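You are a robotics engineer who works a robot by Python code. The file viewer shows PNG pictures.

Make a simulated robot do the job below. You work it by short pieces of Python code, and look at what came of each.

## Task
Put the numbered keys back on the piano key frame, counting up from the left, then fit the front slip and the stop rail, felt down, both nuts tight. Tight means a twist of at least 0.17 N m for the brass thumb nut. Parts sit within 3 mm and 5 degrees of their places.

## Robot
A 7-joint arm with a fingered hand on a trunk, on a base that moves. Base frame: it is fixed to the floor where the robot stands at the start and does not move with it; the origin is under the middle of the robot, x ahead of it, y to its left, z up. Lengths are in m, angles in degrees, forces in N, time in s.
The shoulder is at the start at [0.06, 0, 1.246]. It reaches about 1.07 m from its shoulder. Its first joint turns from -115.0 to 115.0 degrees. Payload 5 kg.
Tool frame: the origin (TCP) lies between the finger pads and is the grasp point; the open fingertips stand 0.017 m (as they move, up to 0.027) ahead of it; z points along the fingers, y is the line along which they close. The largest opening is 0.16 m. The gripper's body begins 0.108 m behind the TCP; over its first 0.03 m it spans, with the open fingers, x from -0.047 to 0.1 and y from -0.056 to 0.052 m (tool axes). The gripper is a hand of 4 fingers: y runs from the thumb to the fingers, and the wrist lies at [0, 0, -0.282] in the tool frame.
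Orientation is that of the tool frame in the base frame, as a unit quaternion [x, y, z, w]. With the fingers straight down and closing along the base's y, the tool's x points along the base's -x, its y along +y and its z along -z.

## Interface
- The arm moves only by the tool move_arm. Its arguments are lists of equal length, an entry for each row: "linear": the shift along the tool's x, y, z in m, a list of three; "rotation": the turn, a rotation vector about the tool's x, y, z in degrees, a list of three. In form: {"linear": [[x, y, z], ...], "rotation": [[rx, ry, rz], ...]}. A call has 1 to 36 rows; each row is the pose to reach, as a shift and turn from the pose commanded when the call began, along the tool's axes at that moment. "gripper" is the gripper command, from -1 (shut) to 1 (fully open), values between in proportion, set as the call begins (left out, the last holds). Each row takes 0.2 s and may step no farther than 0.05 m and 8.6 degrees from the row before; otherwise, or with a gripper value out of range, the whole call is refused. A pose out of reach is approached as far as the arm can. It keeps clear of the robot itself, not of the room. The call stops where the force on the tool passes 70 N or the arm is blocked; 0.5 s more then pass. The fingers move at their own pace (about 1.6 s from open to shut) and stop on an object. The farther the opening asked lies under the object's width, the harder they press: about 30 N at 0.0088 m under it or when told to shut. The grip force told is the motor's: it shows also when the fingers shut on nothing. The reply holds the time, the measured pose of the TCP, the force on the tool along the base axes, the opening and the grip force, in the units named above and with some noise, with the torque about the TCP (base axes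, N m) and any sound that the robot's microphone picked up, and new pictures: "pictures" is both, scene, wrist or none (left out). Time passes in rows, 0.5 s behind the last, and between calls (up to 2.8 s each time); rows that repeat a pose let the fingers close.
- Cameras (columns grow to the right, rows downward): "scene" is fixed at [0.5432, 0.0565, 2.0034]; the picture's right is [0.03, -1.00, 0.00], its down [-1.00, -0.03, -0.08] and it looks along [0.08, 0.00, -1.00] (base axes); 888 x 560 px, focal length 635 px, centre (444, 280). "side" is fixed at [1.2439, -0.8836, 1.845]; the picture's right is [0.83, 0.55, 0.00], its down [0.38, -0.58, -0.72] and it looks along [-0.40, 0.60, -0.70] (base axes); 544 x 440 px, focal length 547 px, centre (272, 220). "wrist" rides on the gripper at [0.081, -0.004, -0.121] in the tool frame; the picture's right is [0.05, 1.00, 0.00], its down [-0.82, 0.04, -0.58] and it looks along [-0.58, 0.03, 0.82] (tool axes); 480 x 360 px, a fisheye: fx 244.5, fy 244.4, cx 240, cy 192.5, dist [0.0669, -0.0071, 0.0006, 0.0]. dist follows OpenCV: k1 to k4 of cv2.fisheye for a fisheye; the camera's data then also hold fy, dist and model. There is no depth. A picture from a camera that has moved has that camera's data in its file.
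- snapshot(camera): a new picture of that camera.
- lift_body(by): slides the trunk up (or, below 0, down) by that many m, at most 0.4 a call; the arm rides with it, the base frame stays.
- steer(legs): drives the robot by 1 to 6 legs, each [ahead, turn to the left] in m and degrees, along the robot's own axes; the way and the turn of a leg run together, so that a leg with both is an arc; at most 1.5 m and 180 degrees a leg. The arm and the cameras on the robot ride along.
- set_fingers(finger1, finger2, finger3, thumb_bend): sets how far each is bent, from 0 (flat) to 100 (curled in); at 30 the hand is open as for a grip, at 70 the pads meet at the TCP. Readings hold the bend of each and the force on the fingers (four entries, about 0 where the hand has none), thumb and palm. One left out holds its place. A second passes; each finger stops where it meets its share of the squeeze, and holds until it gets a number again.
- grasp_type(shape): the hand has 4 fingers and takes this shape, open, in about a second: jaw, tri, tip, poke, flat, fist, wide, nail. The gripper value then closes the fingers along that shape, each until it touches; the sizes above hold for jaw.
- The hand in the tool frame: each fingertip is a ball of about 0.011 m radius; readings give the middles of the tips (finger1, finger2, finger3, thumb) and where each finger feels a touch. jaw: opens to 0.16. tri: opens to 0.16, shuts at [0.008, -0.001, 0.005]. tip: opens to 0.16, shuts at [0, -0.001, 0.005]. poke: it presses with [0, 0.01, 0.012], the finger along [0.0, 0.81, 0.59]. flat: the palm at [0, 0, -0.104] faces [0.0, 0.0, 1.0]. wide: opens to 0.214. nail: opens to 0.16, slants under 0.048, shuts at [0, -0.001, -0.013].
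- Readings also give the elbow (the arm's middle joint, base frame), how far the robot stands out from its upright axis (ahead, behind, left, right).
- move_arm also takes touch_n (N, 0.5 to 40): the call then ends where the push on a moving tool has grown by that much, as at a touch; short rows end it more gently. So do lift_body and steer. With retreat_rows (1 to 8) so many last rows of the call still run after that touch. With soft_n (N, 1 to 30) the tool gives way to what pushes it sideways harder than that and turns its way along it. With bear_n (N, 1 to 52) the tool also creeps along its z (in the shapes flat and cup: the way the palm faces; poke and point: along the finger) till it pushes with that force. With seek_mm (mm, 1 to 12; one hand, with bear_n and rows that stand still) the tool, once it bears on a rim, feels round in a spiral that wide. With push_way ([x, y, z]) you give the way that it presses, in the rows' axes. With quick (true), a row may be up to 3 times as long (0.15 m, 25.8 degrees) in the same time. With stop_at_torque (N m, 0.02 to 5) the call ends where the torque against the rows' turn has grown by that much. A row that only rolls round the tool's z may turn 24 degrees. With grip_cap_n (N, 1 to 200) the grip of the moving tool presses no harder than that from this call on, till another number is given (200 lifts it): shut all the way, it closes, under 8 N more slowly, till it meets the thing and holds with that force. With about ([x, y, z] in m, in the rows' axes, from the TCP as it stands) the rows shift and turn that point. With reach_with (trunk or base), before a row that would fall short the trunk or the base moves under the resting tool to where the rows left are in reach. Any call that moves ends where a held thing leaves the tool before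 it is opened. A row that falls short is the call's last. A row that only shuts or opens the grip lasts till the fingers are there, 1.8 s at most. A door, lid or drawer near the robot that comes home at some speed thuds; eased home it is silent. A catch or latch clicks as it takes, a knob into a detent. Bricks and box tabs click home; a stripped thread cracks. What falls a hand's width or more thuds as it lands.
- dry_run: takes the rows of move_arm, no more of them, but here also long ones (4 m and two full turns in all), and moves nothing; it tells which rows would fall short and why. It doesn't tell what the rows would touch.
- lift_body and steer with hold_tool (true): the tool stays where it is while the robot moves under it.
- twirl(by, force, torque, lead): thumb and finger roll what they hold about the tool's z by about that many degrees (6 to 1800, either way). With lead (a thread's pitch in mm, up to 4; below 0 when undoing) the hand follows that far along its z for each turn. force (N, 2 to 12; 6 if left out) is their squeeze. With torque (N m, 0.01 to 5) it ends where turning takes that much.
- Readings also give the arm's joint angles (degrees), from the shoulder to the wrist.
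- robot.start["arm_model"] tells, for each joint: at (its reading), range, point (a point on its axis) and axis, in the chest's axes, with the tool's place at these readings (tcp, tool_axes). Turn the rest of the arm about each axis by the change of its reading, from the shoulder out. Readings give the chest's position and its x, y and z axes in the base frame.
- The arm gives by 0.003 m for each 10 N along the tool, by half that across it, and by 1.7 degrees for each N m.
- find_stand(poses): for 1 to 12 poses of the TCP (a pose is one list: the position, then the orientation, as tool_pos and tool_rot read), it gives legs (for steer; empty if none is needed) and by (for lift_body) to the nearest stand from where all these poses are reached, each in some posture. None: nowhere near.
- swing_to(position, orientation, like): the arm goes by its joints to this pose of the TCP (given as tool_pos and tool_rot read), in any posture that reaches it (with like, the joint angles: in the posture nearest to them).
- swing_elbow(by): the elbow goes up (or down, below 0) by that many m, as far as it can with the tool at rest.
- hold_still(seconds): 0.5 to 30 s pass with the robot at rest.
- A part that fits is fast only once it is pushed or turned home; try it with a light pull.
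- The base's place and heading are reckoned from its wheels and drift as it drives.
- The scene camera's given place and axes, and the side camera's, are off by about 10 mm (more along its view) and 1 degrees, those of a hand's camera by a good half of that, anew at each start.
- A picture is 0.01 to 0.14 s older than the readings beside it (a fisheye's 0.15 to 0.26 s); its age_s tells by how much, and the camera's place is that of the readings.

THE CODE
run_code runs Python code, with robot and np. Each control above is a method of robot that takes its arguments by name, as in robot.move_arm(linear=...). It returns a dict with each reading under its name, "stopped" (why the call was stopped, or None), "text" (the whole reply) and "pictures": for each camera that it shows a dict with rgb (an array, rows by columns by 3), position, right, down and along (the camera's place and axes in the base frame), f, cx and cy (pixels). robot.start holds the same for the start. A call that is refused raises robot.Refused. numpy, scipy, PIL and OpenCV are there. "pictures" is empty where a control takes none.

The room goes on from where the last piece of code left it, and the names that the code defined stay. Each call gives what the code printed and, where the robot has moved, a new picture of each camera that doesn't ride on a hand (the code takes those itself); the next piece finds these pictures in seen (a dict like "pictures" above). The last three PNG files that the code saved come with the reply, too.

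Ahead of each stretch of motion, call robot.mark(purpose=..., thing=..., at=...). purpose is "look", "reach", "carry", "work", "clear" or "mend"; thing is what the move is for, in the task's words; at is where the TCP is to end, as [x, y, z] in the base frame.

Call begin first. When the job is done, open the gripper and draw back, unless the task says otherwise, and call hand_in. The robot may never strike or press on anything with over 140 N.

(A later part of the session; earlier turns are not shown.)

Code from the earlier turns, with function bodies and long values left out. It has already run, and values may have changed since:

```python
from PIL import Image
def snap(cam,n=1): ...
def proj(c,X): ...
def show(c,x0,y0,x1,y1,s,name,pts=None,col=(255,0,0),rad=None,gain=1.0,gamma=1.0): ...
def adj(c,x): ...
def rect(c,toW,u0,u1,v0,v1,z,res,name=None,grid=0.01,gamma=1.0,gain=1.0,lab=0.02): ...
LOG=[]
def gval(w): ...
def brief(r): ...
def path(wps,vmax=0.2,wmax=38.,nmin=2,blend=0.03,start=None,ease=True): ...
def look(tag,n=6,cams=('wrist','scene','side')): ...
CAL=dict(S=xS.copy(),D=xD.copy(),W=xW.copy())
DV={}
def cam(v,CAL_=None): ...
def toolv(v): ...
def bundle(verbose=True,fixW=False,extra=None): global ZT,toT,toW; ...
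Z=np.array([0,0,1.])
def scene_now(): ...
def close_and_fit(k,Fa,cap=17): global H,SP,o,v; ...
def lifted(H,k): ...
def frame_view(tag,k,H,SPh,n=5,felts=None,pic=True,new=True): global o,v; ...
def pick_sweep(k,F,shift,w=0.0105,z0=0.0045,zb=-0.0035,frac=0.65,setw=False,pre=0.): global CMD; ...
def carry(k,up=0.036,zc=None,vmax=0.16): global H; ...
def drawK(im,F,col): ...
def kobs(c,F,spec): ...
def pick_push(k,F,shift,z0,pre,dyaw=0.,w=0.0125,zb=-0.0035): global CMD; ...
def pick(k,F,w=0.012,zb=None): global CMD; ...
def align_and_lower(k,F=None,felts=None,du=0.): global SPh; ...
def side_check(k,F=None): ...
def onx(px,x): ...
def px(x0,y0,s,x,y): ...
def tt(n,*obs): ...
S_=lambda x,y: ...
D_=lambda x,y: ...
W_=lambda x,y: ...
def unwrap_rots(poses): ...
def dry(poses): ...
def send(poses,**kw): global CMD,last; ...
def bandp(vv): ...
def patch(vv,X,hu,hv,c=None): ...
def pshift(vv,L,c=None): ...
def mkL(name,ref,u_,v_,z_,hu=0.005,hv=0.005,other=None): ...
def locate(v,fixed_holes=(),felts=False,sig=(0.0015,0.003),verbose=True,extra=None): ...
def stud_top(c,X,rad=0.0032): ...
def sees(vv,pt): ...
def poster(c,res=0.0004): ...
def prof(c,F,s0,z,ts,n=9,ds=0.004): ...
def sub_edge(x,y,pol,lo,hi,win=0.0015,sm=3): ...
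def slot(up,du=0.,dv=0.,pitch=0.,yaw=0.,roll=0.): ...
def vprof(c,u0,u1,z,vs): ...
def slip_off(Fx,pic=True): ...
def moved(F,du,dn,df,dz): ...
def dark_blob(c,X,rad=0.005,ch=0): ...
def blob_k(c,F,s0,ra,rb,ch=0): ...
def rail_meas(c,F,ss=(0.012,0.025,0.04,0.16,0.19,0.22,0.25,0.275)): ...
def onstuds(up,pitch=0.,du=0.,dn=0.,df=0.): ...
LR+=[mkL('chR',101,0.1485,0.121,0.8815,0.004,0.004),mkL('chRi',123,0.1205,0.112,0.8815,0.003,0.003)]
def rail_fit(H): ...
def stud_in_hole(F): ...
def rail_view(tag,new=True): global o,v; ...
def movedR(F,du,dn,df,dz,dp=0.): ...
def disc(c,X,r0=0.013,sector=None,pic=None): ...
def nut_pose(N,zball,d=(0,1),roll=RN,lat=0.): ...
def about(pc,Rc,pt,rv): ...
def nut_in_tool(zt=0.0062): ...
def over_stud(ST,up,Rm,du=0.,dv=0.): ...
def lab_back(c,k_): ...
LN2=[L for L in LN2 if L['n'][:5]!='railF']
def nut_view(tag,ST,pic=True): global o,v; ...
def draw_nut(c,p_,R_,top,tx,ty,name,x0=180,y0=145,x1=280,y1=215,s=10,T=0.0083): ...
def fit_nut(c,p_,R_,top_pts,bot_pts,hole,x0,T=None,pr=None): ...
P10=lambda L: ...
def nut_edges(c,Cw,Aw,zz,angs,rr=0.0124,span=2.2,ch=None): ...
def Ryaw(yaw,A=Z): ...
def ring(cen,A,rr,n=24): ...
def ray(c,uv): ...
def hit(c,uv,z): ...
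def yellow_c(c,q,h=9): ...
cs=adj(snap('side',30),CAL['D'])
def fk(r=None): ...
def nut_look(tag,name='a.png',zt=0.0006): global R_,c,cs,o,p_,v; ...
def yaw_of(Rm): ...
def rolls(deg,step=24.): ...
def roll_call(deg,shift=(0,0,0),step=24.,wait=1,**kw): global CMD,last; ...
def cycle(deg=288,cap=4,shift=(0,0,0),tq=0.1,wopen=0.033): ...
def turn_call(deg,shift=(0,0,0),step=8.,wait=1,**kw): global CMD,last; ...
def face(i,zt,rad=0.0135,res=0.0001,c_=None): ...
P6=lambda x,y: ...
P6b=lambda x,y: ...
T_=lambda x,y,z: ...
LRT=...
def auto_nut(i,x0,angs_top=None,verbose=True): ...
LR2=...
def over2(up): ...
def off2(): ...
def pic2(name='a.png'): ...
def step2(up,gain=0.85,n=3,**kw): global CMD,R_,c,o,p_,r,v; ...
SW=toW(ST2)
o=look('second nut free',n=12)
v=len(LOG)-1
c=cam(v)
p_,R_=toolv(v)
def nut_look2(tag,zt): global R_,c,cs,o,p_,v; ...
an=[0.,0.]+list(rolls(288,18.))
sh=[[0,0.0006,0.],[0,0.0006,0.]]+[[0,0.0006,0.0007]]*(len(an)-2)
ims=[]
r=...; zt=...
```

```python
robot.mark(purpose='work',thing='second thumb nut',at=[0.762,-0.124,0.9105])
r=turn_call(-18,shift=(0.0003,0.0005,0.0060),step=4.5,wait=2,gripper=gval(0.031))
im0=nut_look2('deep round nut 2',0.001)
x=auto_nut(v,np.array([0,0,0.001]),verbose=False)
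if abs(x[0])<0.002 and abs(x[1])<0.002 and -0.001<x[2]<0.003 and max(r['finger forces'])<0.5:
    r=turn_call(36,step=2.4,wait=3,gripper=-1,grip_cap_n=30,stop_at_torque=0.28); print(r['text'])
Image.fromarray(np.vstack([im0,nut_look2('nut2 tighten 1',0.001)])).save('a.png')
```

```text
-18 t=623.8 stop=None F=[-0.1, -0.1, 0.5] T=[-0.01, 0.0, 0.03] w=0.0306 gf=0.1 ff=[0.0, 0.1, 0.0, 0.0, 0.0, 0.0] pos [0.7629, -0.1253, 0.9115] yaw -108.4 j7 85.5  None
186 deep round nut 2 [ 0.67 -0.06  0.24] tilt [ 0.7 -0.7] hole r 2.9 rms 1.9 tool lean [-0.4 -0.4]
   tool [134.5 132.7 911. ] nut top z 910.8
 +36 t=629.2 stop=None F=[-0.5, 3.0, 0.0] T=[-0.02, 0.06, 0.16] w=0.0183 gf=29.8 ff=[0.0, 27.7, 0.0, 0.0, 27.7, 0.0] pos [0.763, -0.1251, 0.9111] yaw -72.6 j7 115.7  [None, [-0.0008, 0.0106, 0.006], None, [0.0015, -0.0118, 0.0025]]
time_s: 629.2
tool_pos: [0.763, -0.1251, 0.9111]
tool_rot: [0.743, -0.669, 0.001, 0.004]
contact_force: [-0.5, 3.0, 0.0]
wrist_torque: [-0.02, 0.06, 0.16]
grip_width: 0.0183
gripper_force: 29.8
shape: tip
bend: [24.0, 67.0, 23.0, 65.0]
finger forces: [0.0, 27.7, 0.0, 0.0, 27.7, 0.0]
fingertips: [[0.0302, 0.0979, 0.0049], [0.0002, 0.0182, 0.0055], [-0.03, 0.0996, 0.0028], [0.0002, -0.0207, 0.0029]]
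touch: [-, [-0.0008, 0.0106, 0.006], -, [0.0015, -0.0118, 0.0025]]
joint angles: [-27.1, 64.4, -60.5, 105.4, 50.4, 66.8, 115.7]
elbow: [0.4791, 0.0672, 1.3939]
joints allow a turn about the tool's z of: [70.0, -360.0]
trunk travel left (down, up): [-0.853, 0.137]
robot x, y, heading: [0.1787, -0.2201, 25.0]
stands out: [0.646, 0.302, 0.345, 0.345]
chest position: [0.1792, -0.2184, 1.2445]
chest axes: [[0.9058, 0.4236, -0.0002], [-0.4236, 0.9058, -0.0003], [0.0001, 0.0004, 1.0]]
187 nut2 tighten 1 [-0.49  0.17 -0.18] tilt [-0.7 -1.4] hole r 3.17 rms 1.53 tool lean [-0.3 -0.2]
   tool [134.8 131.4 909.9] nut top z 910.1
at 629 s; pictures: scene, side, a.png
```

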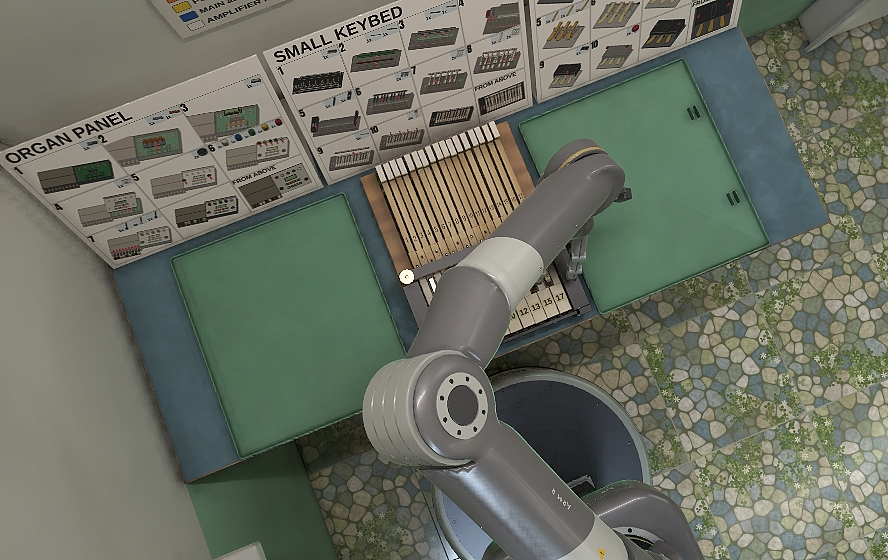

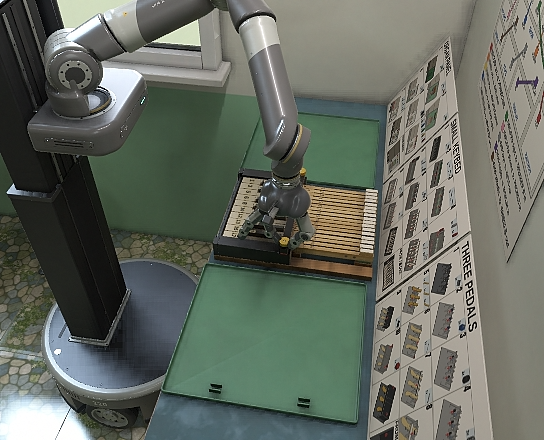

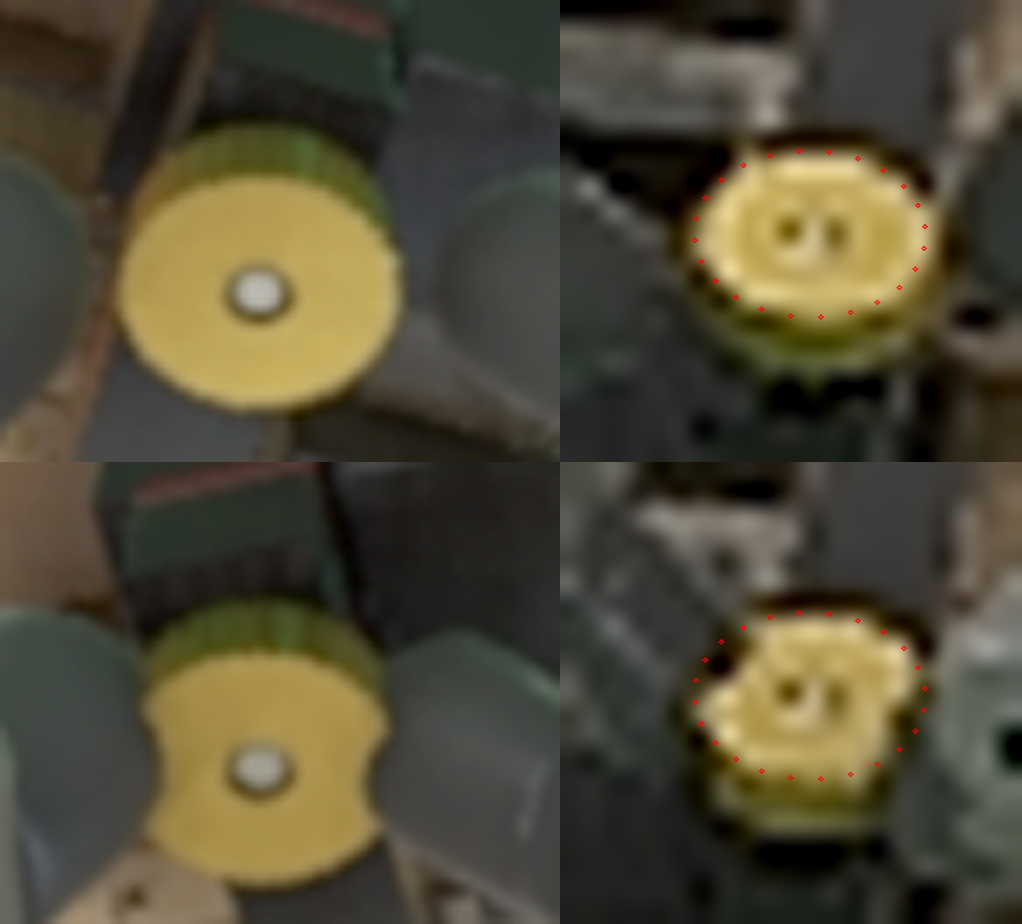

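```python
r=turn_call(-35,step=8.,wait=2,gripper=gval(0.030))
r=turn_call(35,step=2.4,wait=3,gripper=-1,grip_cap_n=30,stop_at_torque=0.28); print(r['text'])
Image.fromarray(nut_look2('nut2 tighten 2',0.001)).save('a.png')
```

```text
-35 t=631.7 stop=None F=[0.0, 0.2, 0.1] T=[0.03, -0.02, 0.02] w=0.0291 gf=0.0 ff=[0.0, 0.1, 0.0, 0.0, 0.0, 0.0] pos [0.7631, -0.1256, 0.912] yaw -107.2 j7 86.7  None
 +35 t=637.1 stop=None F=[0.1, -2.2, 0.1] T=[-0.05, 0.06, 0.22] w=0.0182 gf=30.4 ff=[0.0, 27.5, 0.0, 0.1, 27.0, 0.0] pos [0.763, -0.1253, 0.9113] yaw -72.5 j7 115.9  [None, [0.0002, 0.0118, 0.0059], None, [0.0007, -0.0118, 0.0029]]
time_s: 637.1
tool_pos: [0.763, -0.1253, 0.9113]
tool_rot: [0.743, -0.67, 0.0, 0.005]
contact_force: [0.1, -2.2, 0.1]
wrist_torque: [-0.05, 0.06, 0.22]
grip_width: 0.0182
gripper_force: 30.4
shape: tip
bend: [27.0, 67.0, 19.0, 65.0]
finger forces: [0.0, 27.5, 0.0, 0.1, 27.0, 0.0]
fingertips: [[0.0304, 0.0942, 0.004], [0.0005, 0.0182, 0.0058], [-0.0296, 0.1024, 0.0022], [-0.0001, -0.0217, 0.0033]]
touch: [-, [0.0002, 0.0118, 0.0059], -, [0.0007, -0.0118, 0.0029]]
joint angles: [-27.1, 64.5, -60.6, 105.2, 50.1, 67.2, 115.9]
elbow: [0.4804, 0.0653, 1.3903]
joints allow a turn about the tool's z of: [70.0, -360.0]
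trunk travel left (down, up): [-0.853, 0.137]
robot x, y, heading: [0.1787, -0.2201, 25.0]
stands out: [0.646, 0.302, 0.345, 0.345]
chest position: [0.1793, -0.2188, 1.2442]
chest axes: [[0.9059, 0.4236, -0.0002], [-0.4236, 0.9059, 0.0], [0.0002, 0.0001, 1.0]]
188 nut2 tighten 2 [-0.87  0.14 -0.08] tilt [ 0.1 -0.9] hole r 3.18 rms 1.52 tool lean [-0.3 -0.5]
   tool [135.5 131.5 910.2] nut top z 910.3
at 637 s; pictures: scene, side, a.png
```

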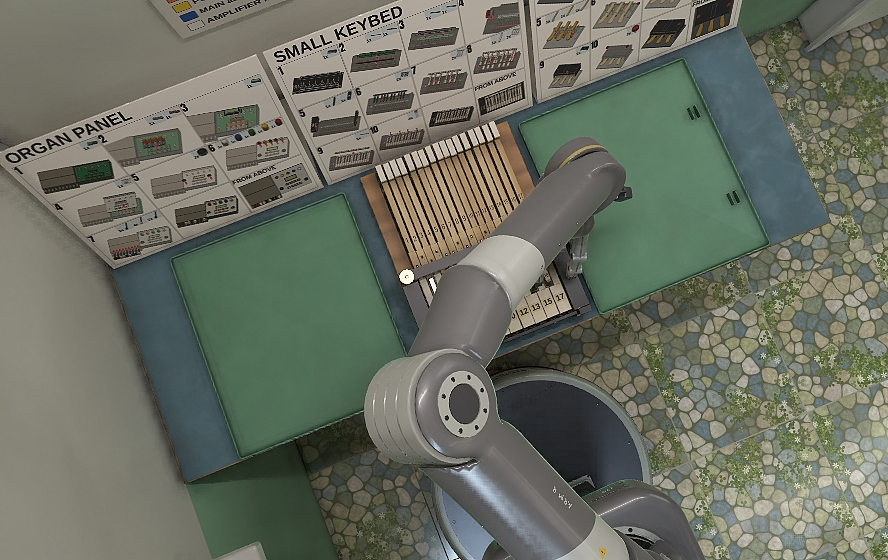

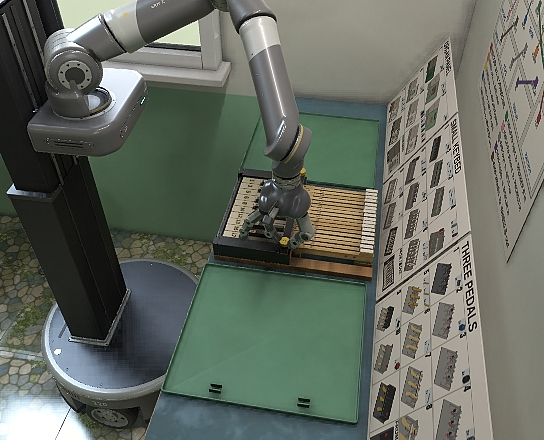

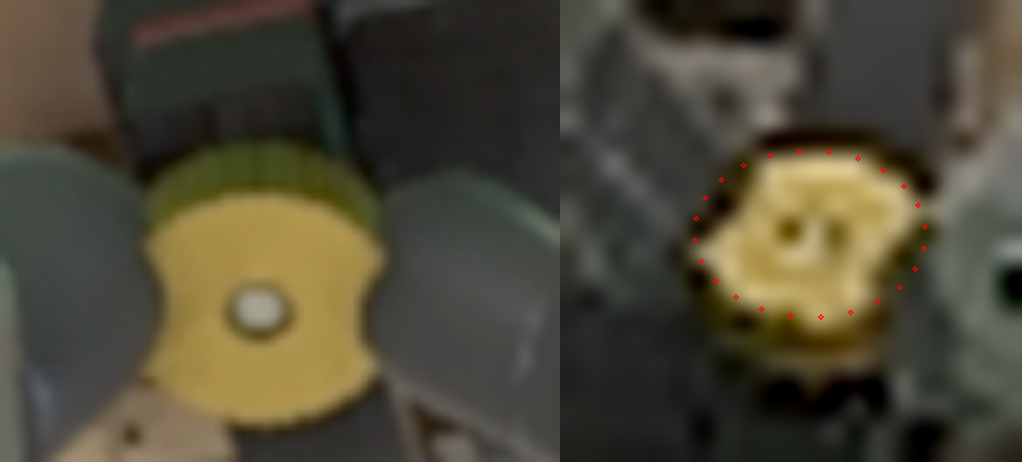

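```python
r=turn_call(-35,step=8.,wait=2,gripper=gval(0.030))
r=turn_call(33,step=2.4,wait=3,gripper=-1,grip_cap_n=30,stop_at_torque=0.28); print(r['text'])
Image.fromarray(nut_look2('nut2 tighten 3',0.001)).save('a.png')
```

```text
-35 t=639.8 stop=None F=[-1.2, 0.4, -1.1] T=[0.01, 0.0, 0.01] w=0.0298 gf=0.1 ff=[0.0, 0.0, 0.1, 0.1, 0.0, 0.0] pos [0.7608, -0.1251, 0.9102] yaw -107.6 j7 86.5  None
 +33 t=644.9 stop=None F=[0.3, 6.0, -0.4] T=[0.02, 0.05, 0.02] w=0.0197 gf=29.7 ff=[0.0, 25.6, 0.1, 0.0, 25.8, 0.1] pos [0.7619, -0.1224, 0.9102] yaw -74.9 j7 113.6  [None, [0.0001, 0.0105, 0.0056], None, [-0.0012, -0.0117, 0.0033]]
time_s: 644.9
tool_pos: [0.7619, -0.1224, 0.9102]
tool_rot: [0.756, -0.654, 0.0, 0.002]
contact_force: [0.3, 6.0, -0.4]
wrist_torque: [0.02, 0.05, 0.02]
grip_width: 0.0197
gripper_force: 29.7
shape: tip
bend: [27.0, 67.0, 23.0, 65.0]
finger forces: [0.0, 25.6, 0.1, 0.0, 25.8, 0.1]
fingertips: [[0.03, 0.0952, 0.0039], [-0.0005, 0.0167, 0.005], [-0.0303, 0.0993, 0.003], [0.0, -0.0207, 0.0035]]
touch: [-, [0.0001, 0.0105, 0.0056], -, [-0.0012, -0.0117, 0.0033]]
joint angles: [-27.2, 64.4, -60.5, 105.4, 50.5, 67.0, 113.6]
elbow: [0.4812, 0.066, 1.394]
joints allow a turn about the tool's z of: [70.0, -360.0]
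trunk travel left (down, up): [-0.853, 0.137]
robot x, y, heading: [0.1787, -0.2201, 25.0]
stands out: [0.647, 0.302, 0.345, 0.345]
chest position: [0.1793, -0.2185, 1.2445]
chest axes: [[0.9059, 0.4235, -0.0002], [-0.4235, 0.9059, -0.0002], [0.0001, 0.0003, 1.0]]
189 nut2 tighten 3 [2.94 0.07 0.22] tilt [-0.4 -1. ] hole r 3.23 rms 1.29 tool lean [-0.2 -0.3]
   tool [131.3 131.4 910.7] nut top z 910.5
at 645 s; pictures: scene, side, a.png
```

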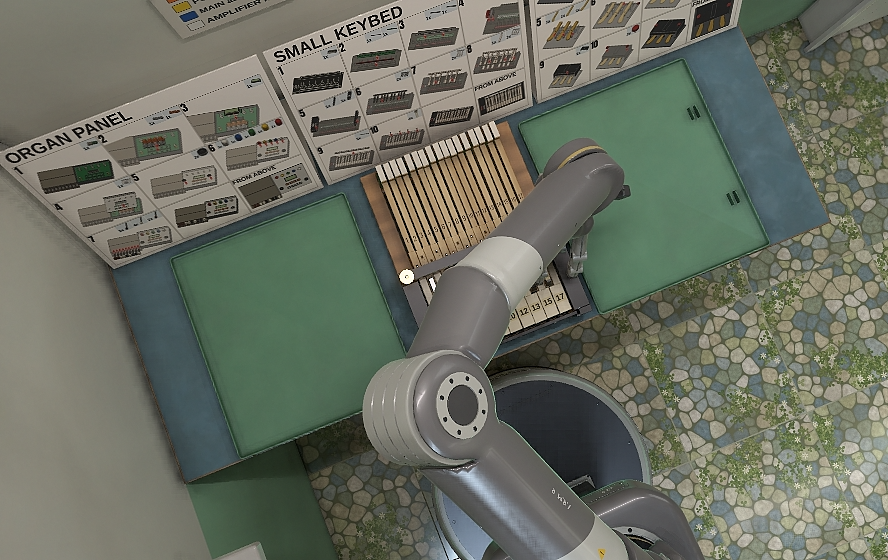

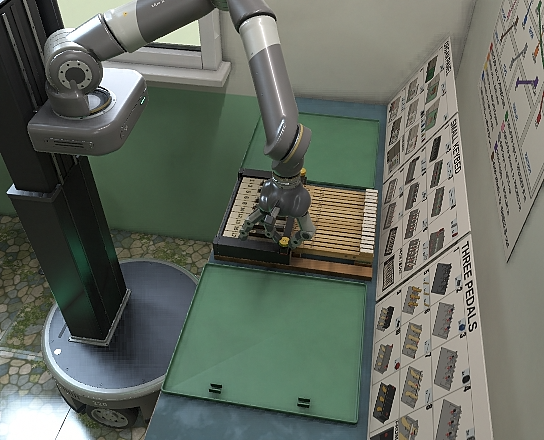

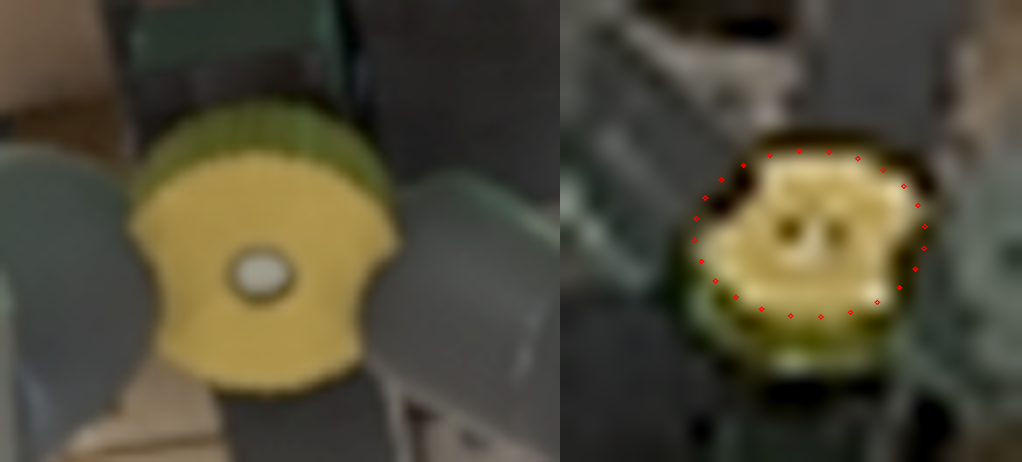

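```python
r=turn_call(-28,step=7.,wait=2,gripper=gval(0.030))
im0=nut_look2('round nut 2 again',0.001)
r=turn_call(7,step=1.8,wait=3,gripper=-1,grip_cap_n=30,stop_at_torque=0.30)
for k in range(2):
    tz=r['wrist_torque'][2]
    if r['stopped'] or tz>=0.26: break
    r=turn_call(6,step=2.,wait=0,stop_at_torque=float(max(0.06,0.32-tz)))
print(r['text'])
Image.fromarray(np.vstack([im0,nut_look2('nut2 tighten 4',0.001)])).save('a.png')
```

```text
-28 t=647.6 stop=None F=[0.0, -0.7, -0.3] T=[0.01, 0.0, -0.01] w=0.0295 gf=0.0 ff=[0.0, 0.0, 0.0, 0.0, 0.0, 0.0] pos [0.7627, -0.1252, 0.9115] yaw -102.6 j7 90.2  None
190 round nut 2 again [ 0.1  -0.13 -1.35] tilt [ 0.6 -0.9] hole r 2.17 rms 1.6 tool lean [-0.5 -0.2]
   tool [135.1 131.2 911.7] nut top z 913.1
  +7 t=651.0 stop=None F=[2.6, 0.8, 0.0] T=[0.02, 0.02, 0.22] w=0.0192 gf=30.1 ff=[0.0, 27.6, 0.0, 0.0, 29.1, 0.0] pos [0.7629, -0.1245, 0.9102] yaw -96.0 j7 95.8  [None, [-0.0021, 0.0111, 0.005], None, [0.0005, -0.0121, 0.0038]]
  +6 t=652.1 stop=None F=[3.4, -0.4, 0.7] T=[-0.04, 0.06, 0.24] w=0.0191 gf=30.0 ff=[0.0, 27.9, 0.0, 0.0, 29.5, 0.0] pos [0.7626, -0.1245, 0.9103] yaw -89.8 j7 100.9  [None, [-0.0026, 0.0109, 0.0062], None, [-0.0003, -0.0131, 0.0037]]
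  +6 t=652.9 stop=None F=[0.1, -3.6, 0.1] T=[-0.04, 0.02, 0.19] w=0.0191 gf=30.1 ff=[0.0, 29.6, 0.1, 0.1, 27.9, 0.1] pos [0.7625, -0.1242, 0.9104] yaw -83.8 j7 106.4  [None, [-0.001, 0.0118, 0.0051], None, [-0.0007, -0.0126, 0.0036]]
time_s: 652.9
tool_pos: [0.7625, -0.1242, 0.9104]
tool_rot: [0.805, -0.593, 0.003, 0.006]
contact_force: [0.1, -3.6, 0.1]
wrist_torque: [-0.04, 0.02, 0.19]
grip_width: 0.0191
gripper_force: 30.1
shape: tip
bend: [27.0, 66.0, 27.0, 65.0]
finger forces: [0.0, 29.6, 0.1, 0.1, 27.9, 0.1]
fingertips: [[0.0292, 0.0941, 0.005], [0.0002, 0.0178, 0.0063], [-0.0298, 0.0947, 0.0056], [0.0003, -0.0217, 0.0041]]
touch: [-, [-0.001, 0.0118, 0.0051], -, [-0.0007, -0.0126, 0.0036]]
joint angles: [-26.2, 62.9, -58.8, 105.4, 49.0, 64.7, 106.4]
elbow: [0.4806, 0.0616, 1.4026]
joints allow a turn about the tool's z of: [80.0, -360.0]
trunk travel left (down, up): [-0.853, 0.137]
robot x, y, heading: [0.1787, -0.2201, 25.0]
stands out: [0.646, 0.302, 0.345, 0.345]
chest position: [0.1799, -0.2185, 1.2444]
chest axes: [[0.9059, 0.4235, -0.0002], [-0.4235, 0.9059, 0.0001], [0.0002, 0.0, 1.0]]
191 nut2 tighten 4 [-0.9   0.04 -0.1 ] tilt [ 0.4 -1.9] hole r 3.15 rms 1.83 tool lean [-0.7 -0.3]
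   tool [135.8 132.1 910.6] nut top z 910.7
at 653 s; pictures: scene, side, a.png
```

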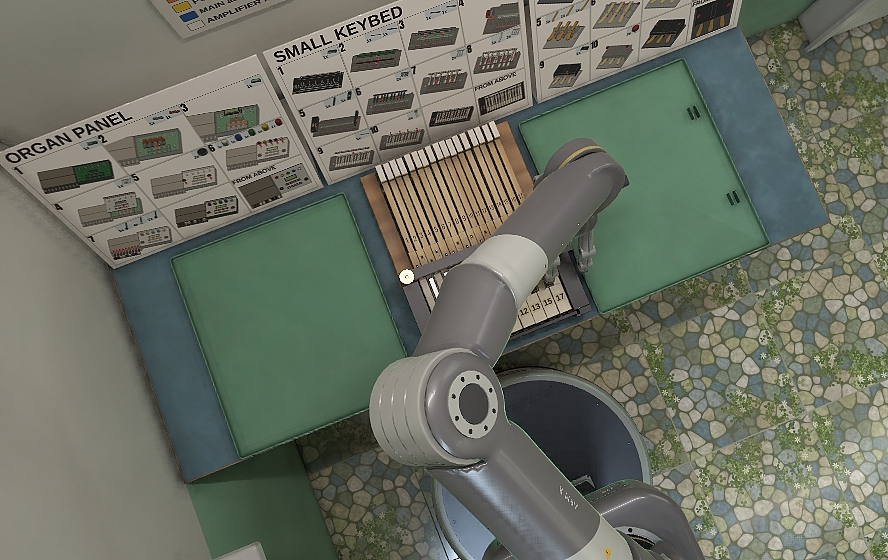

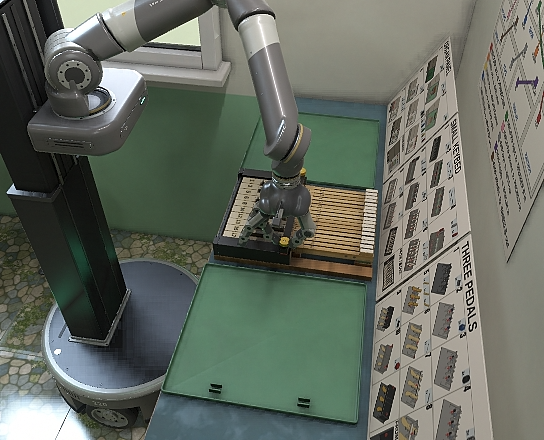

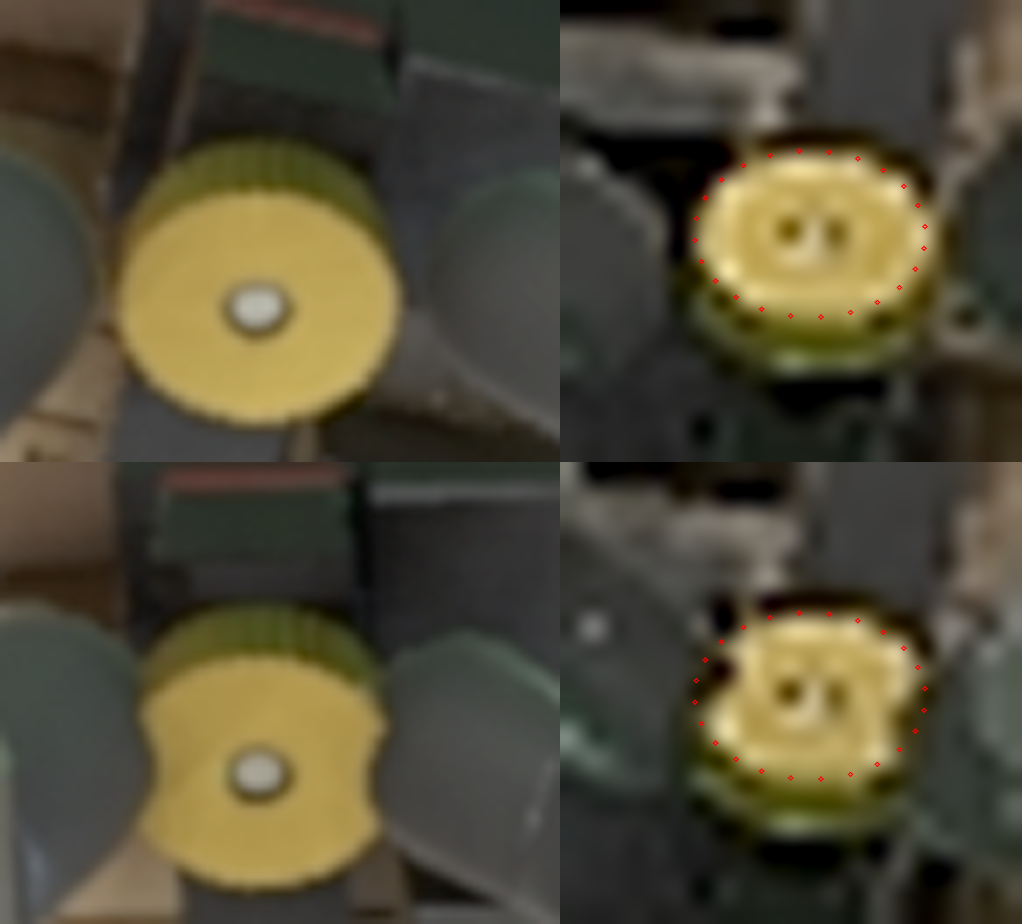

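```python
CMD=list(toolv(v)); p0,R0=CMD
p1=toW(np.array([0.150,0.060,1.010])); R1=Ryaw(268)
rows=[(p0.copy(),R0.copy())]+path([(p0+0.045*Z,R0),(p1,R1)],vmax=0.18,blend=0.025)
print(len(rows),dry(rows))
robot.mark(purpose='clear',thing='second thumb nut',at=[float(a) for a in p1])
r=send(rows,gripper=gval(0.060)); print(brief(r),r['joint angles'])
o=look('drawn up',n=12); v=len(LOG)-1; DV.setdefault(v,np.zeros(6)); c=cam(v)
show(c,0,0,480,360,3,'a.png',gamma=.8)
cs=adj(snap('side',16),CAL['D']); show(cs,200,150,400,290,6,'b.png',gamma=.75)
```

```text
7 every row is in reach
fingertips at the last pose, as now bent (base frame): [[0.628, -0.233, 1.005], [0.684, -0.174, 1.004], [0.602, -0.179, 1.004], [0.721, -0.157, 1.006]]
t=655.7 stop=None F=[0.5, 0.6, 0.6] T=[-0.01, 0.0, -0.01] w=0.0598 gf=0.1 ff=[0.0, 0.2, 0.0, 0.0, 0.1, 0.0] [-31.6, 46.7, -67.3, 118.6, 38.2, 64.2, 95.6]
at 656 s; pictures: scene, side, a.png, b.png
```

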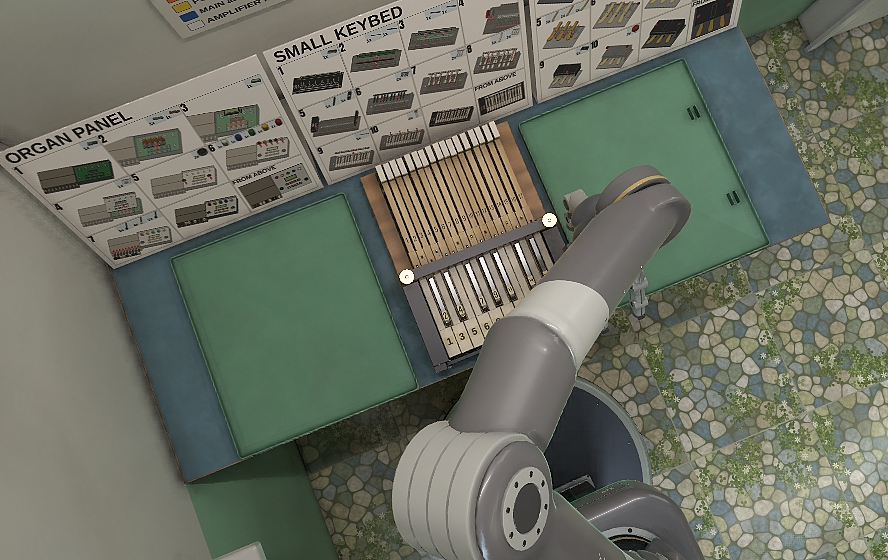

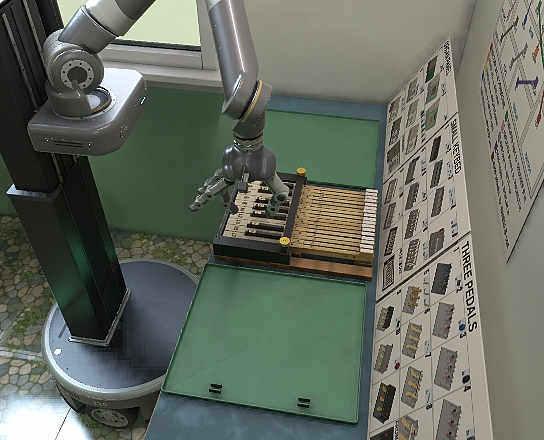

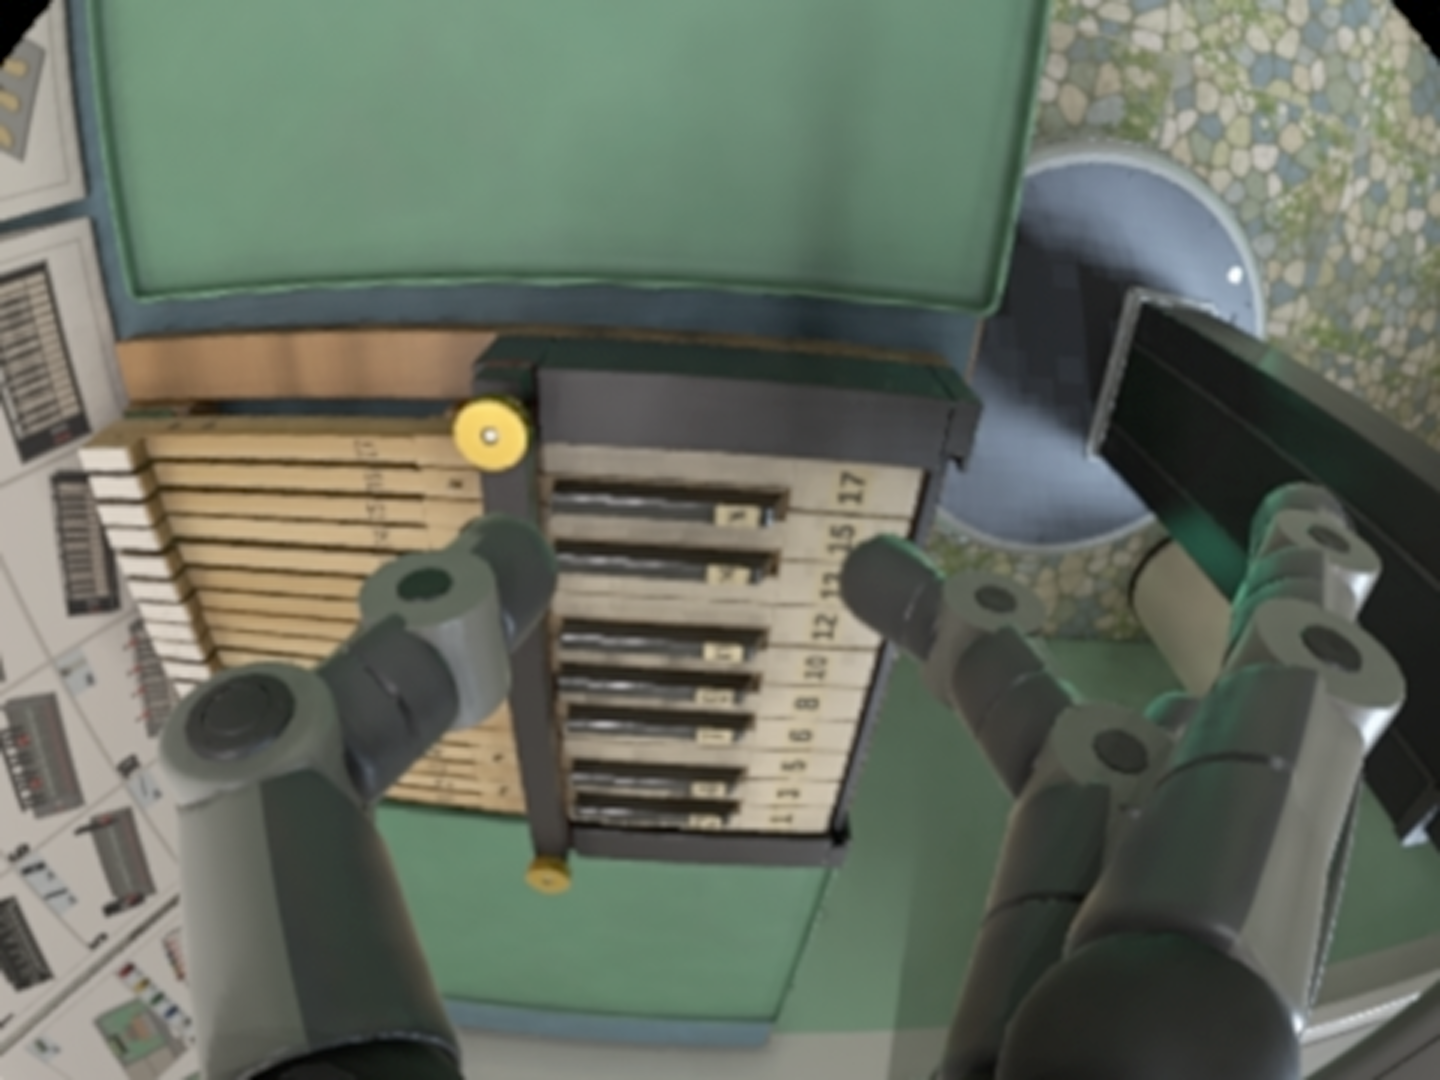

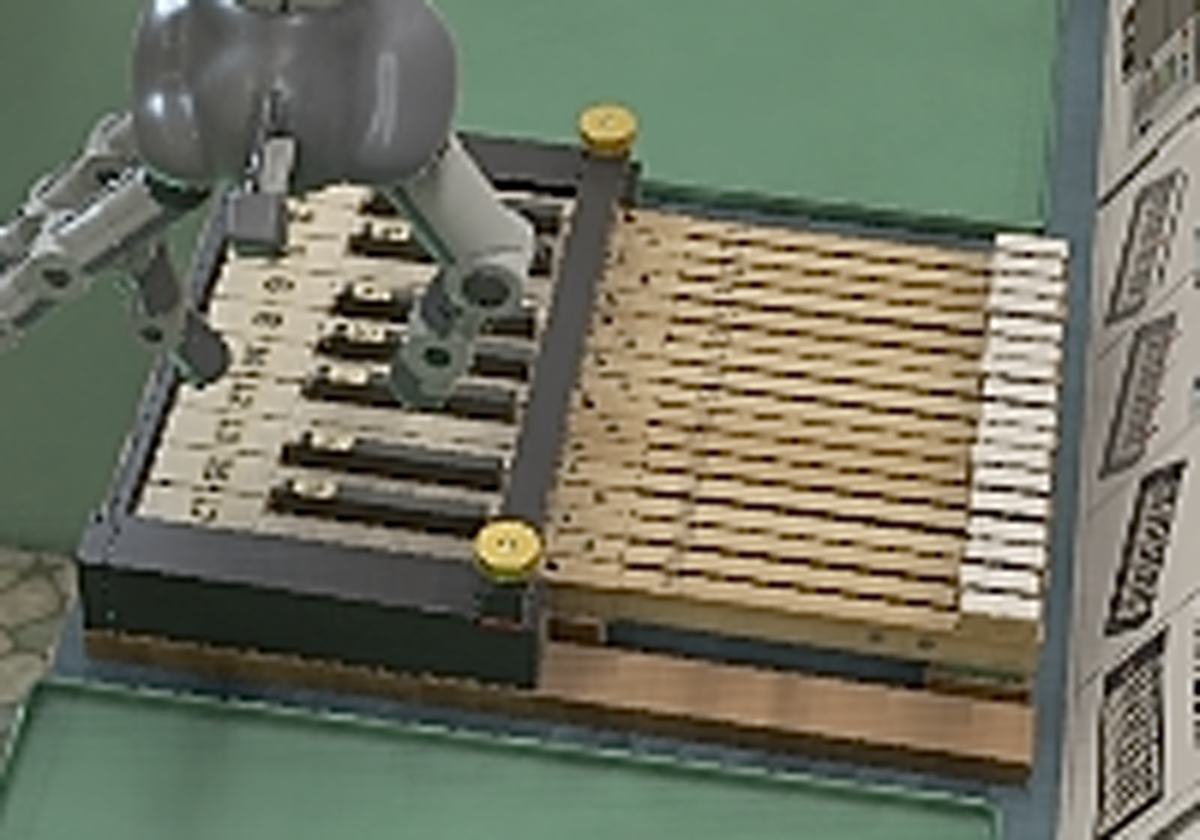

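```python
v=len(LOG)-1
locate(v,extra=LR2+LRT[:4],sig=(0.004,0.004))
LL1=[mkL('lab1',63,-0.106,0.001,0.877,0.008,0.007),mkL('lab3',63,-0.083,0.001,0.877,0.008,0.007)]+[L for L in LN2 if L['n'] in('lab2','lab4','num7','pin3')]+[L for L in LR if L['n'] in('num1','num2','num3','lab6','step1','step2','step3')]
locate(161,extra=LL1,sig=(0.004,0.004))
out=[]
for i in (173,161,v):
    im=rect(cam(i),toW,-0.16,0.16,-0.06,0.02,0.871,0.00025,None,gamma=.6)
    for vv_ in(-0.0303,-0.0383):
        y=int(round((0.02-vv_)/0.00025)); im[y,::8]=(255,0,0)
    out.append(im)
Image.fromarray(np.vstack(out)).save('a.png')
sc=LOG[168]['scene']; sc=scene_now() if False else sc
show(LOG[168]['scene'],350,110,610,385,4,'b.png',gamma=.8)
show(snap('scene',12),255,15,545,180,5,'c.png',gamma=1.0)
```

```text
view 192 lab17 pin16 rms/sig 0.12 corr mm [-1.8  4.8 -1.7] deg [0.1  0.01 0.06]
view 161 step1 step2 step3 rms/sig 0.29 corr mm [-2.1  1.7 -0.2] deg [0.01 0.01 0.01]
at 656 s; pictures: a.png, b.png, c.png
```

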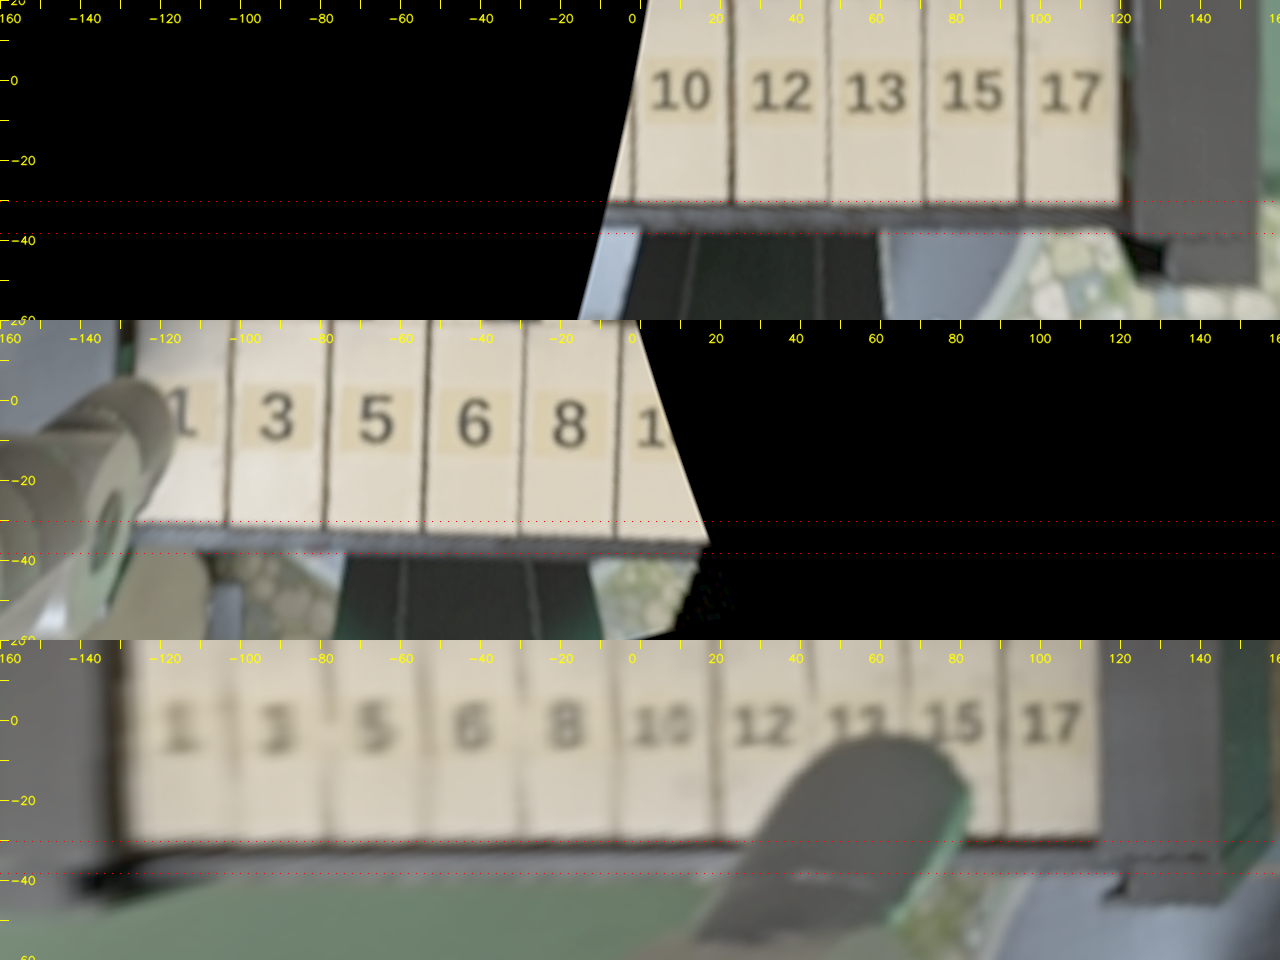

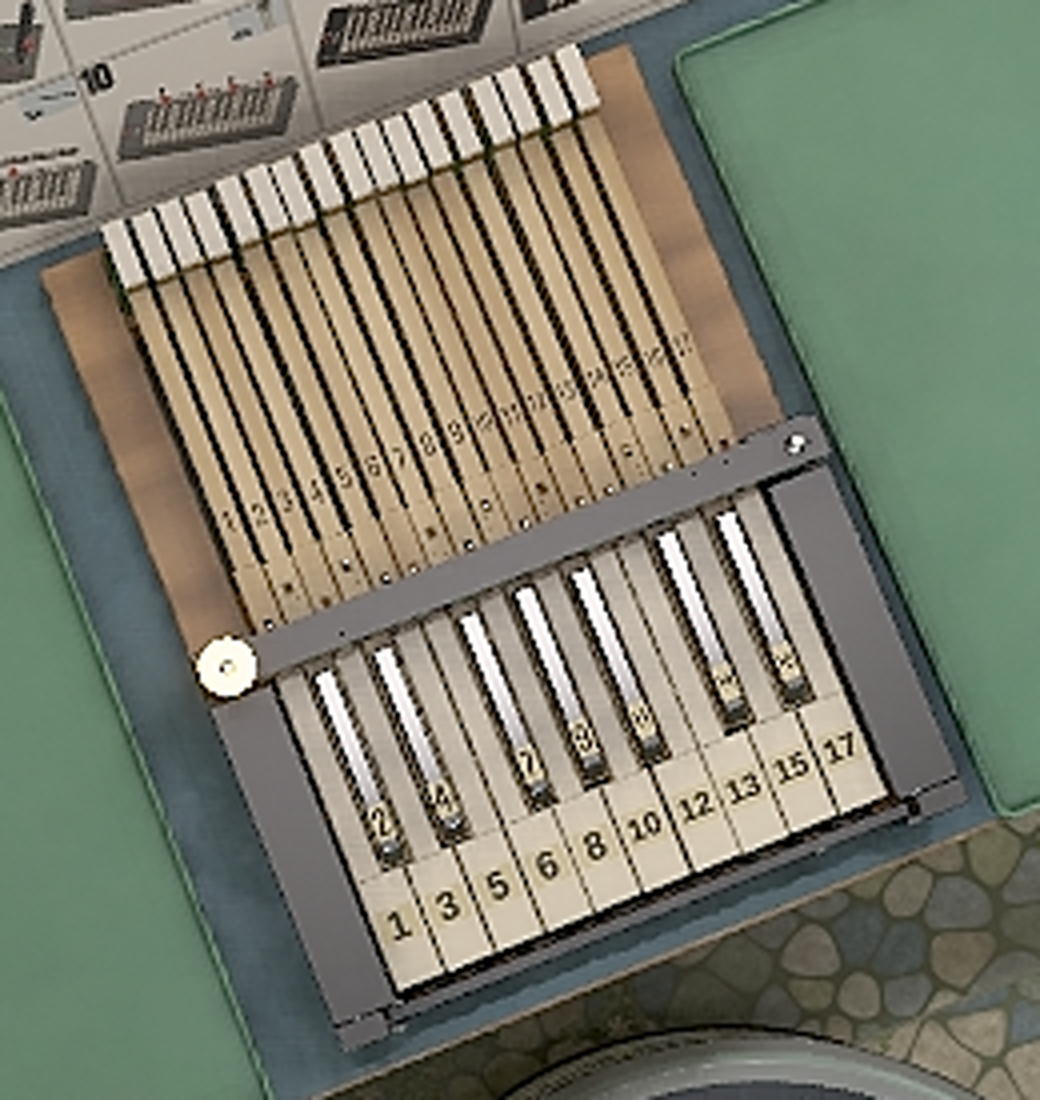

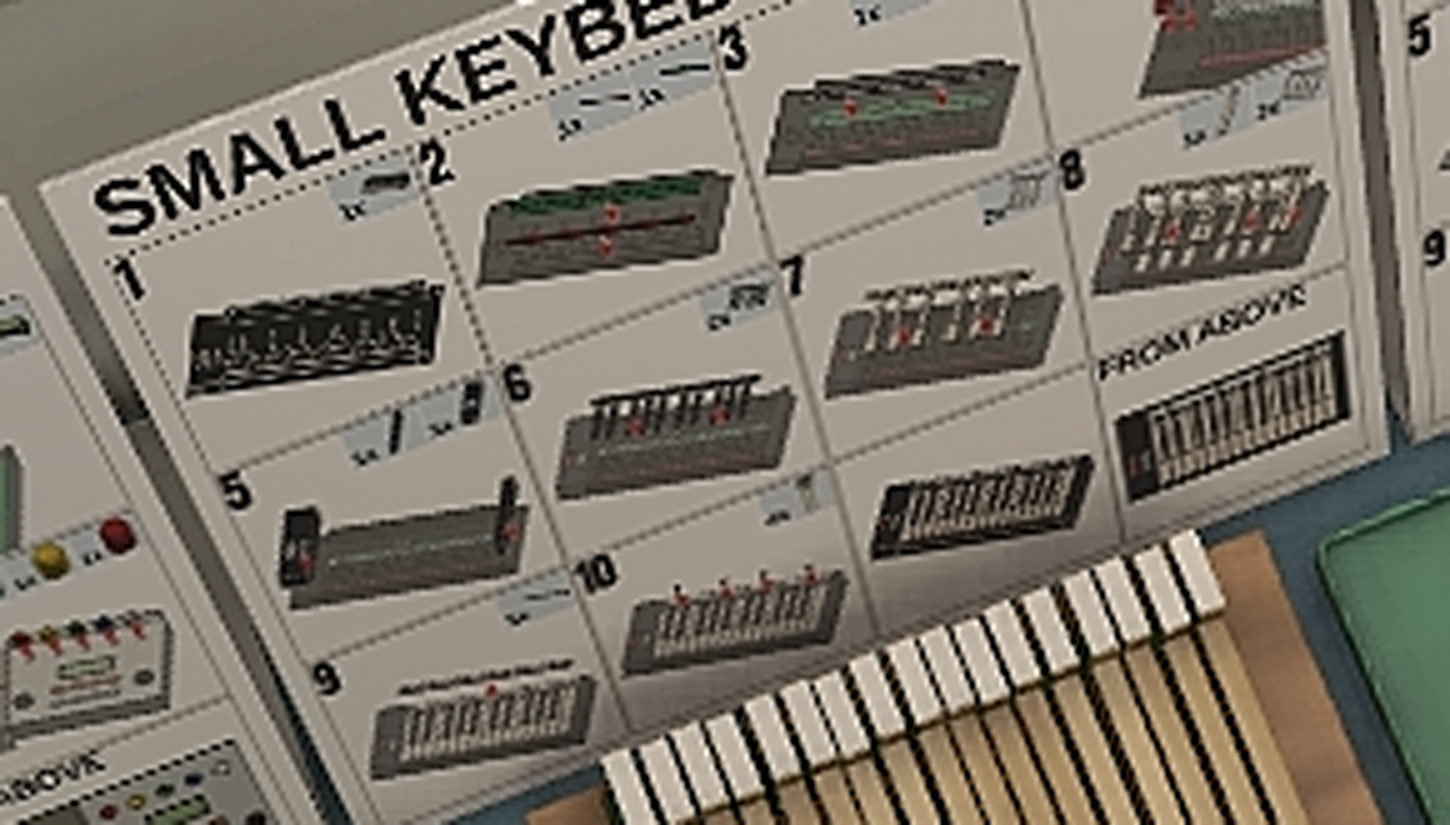

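Request:
hand_in()

```text
Handed in.
```

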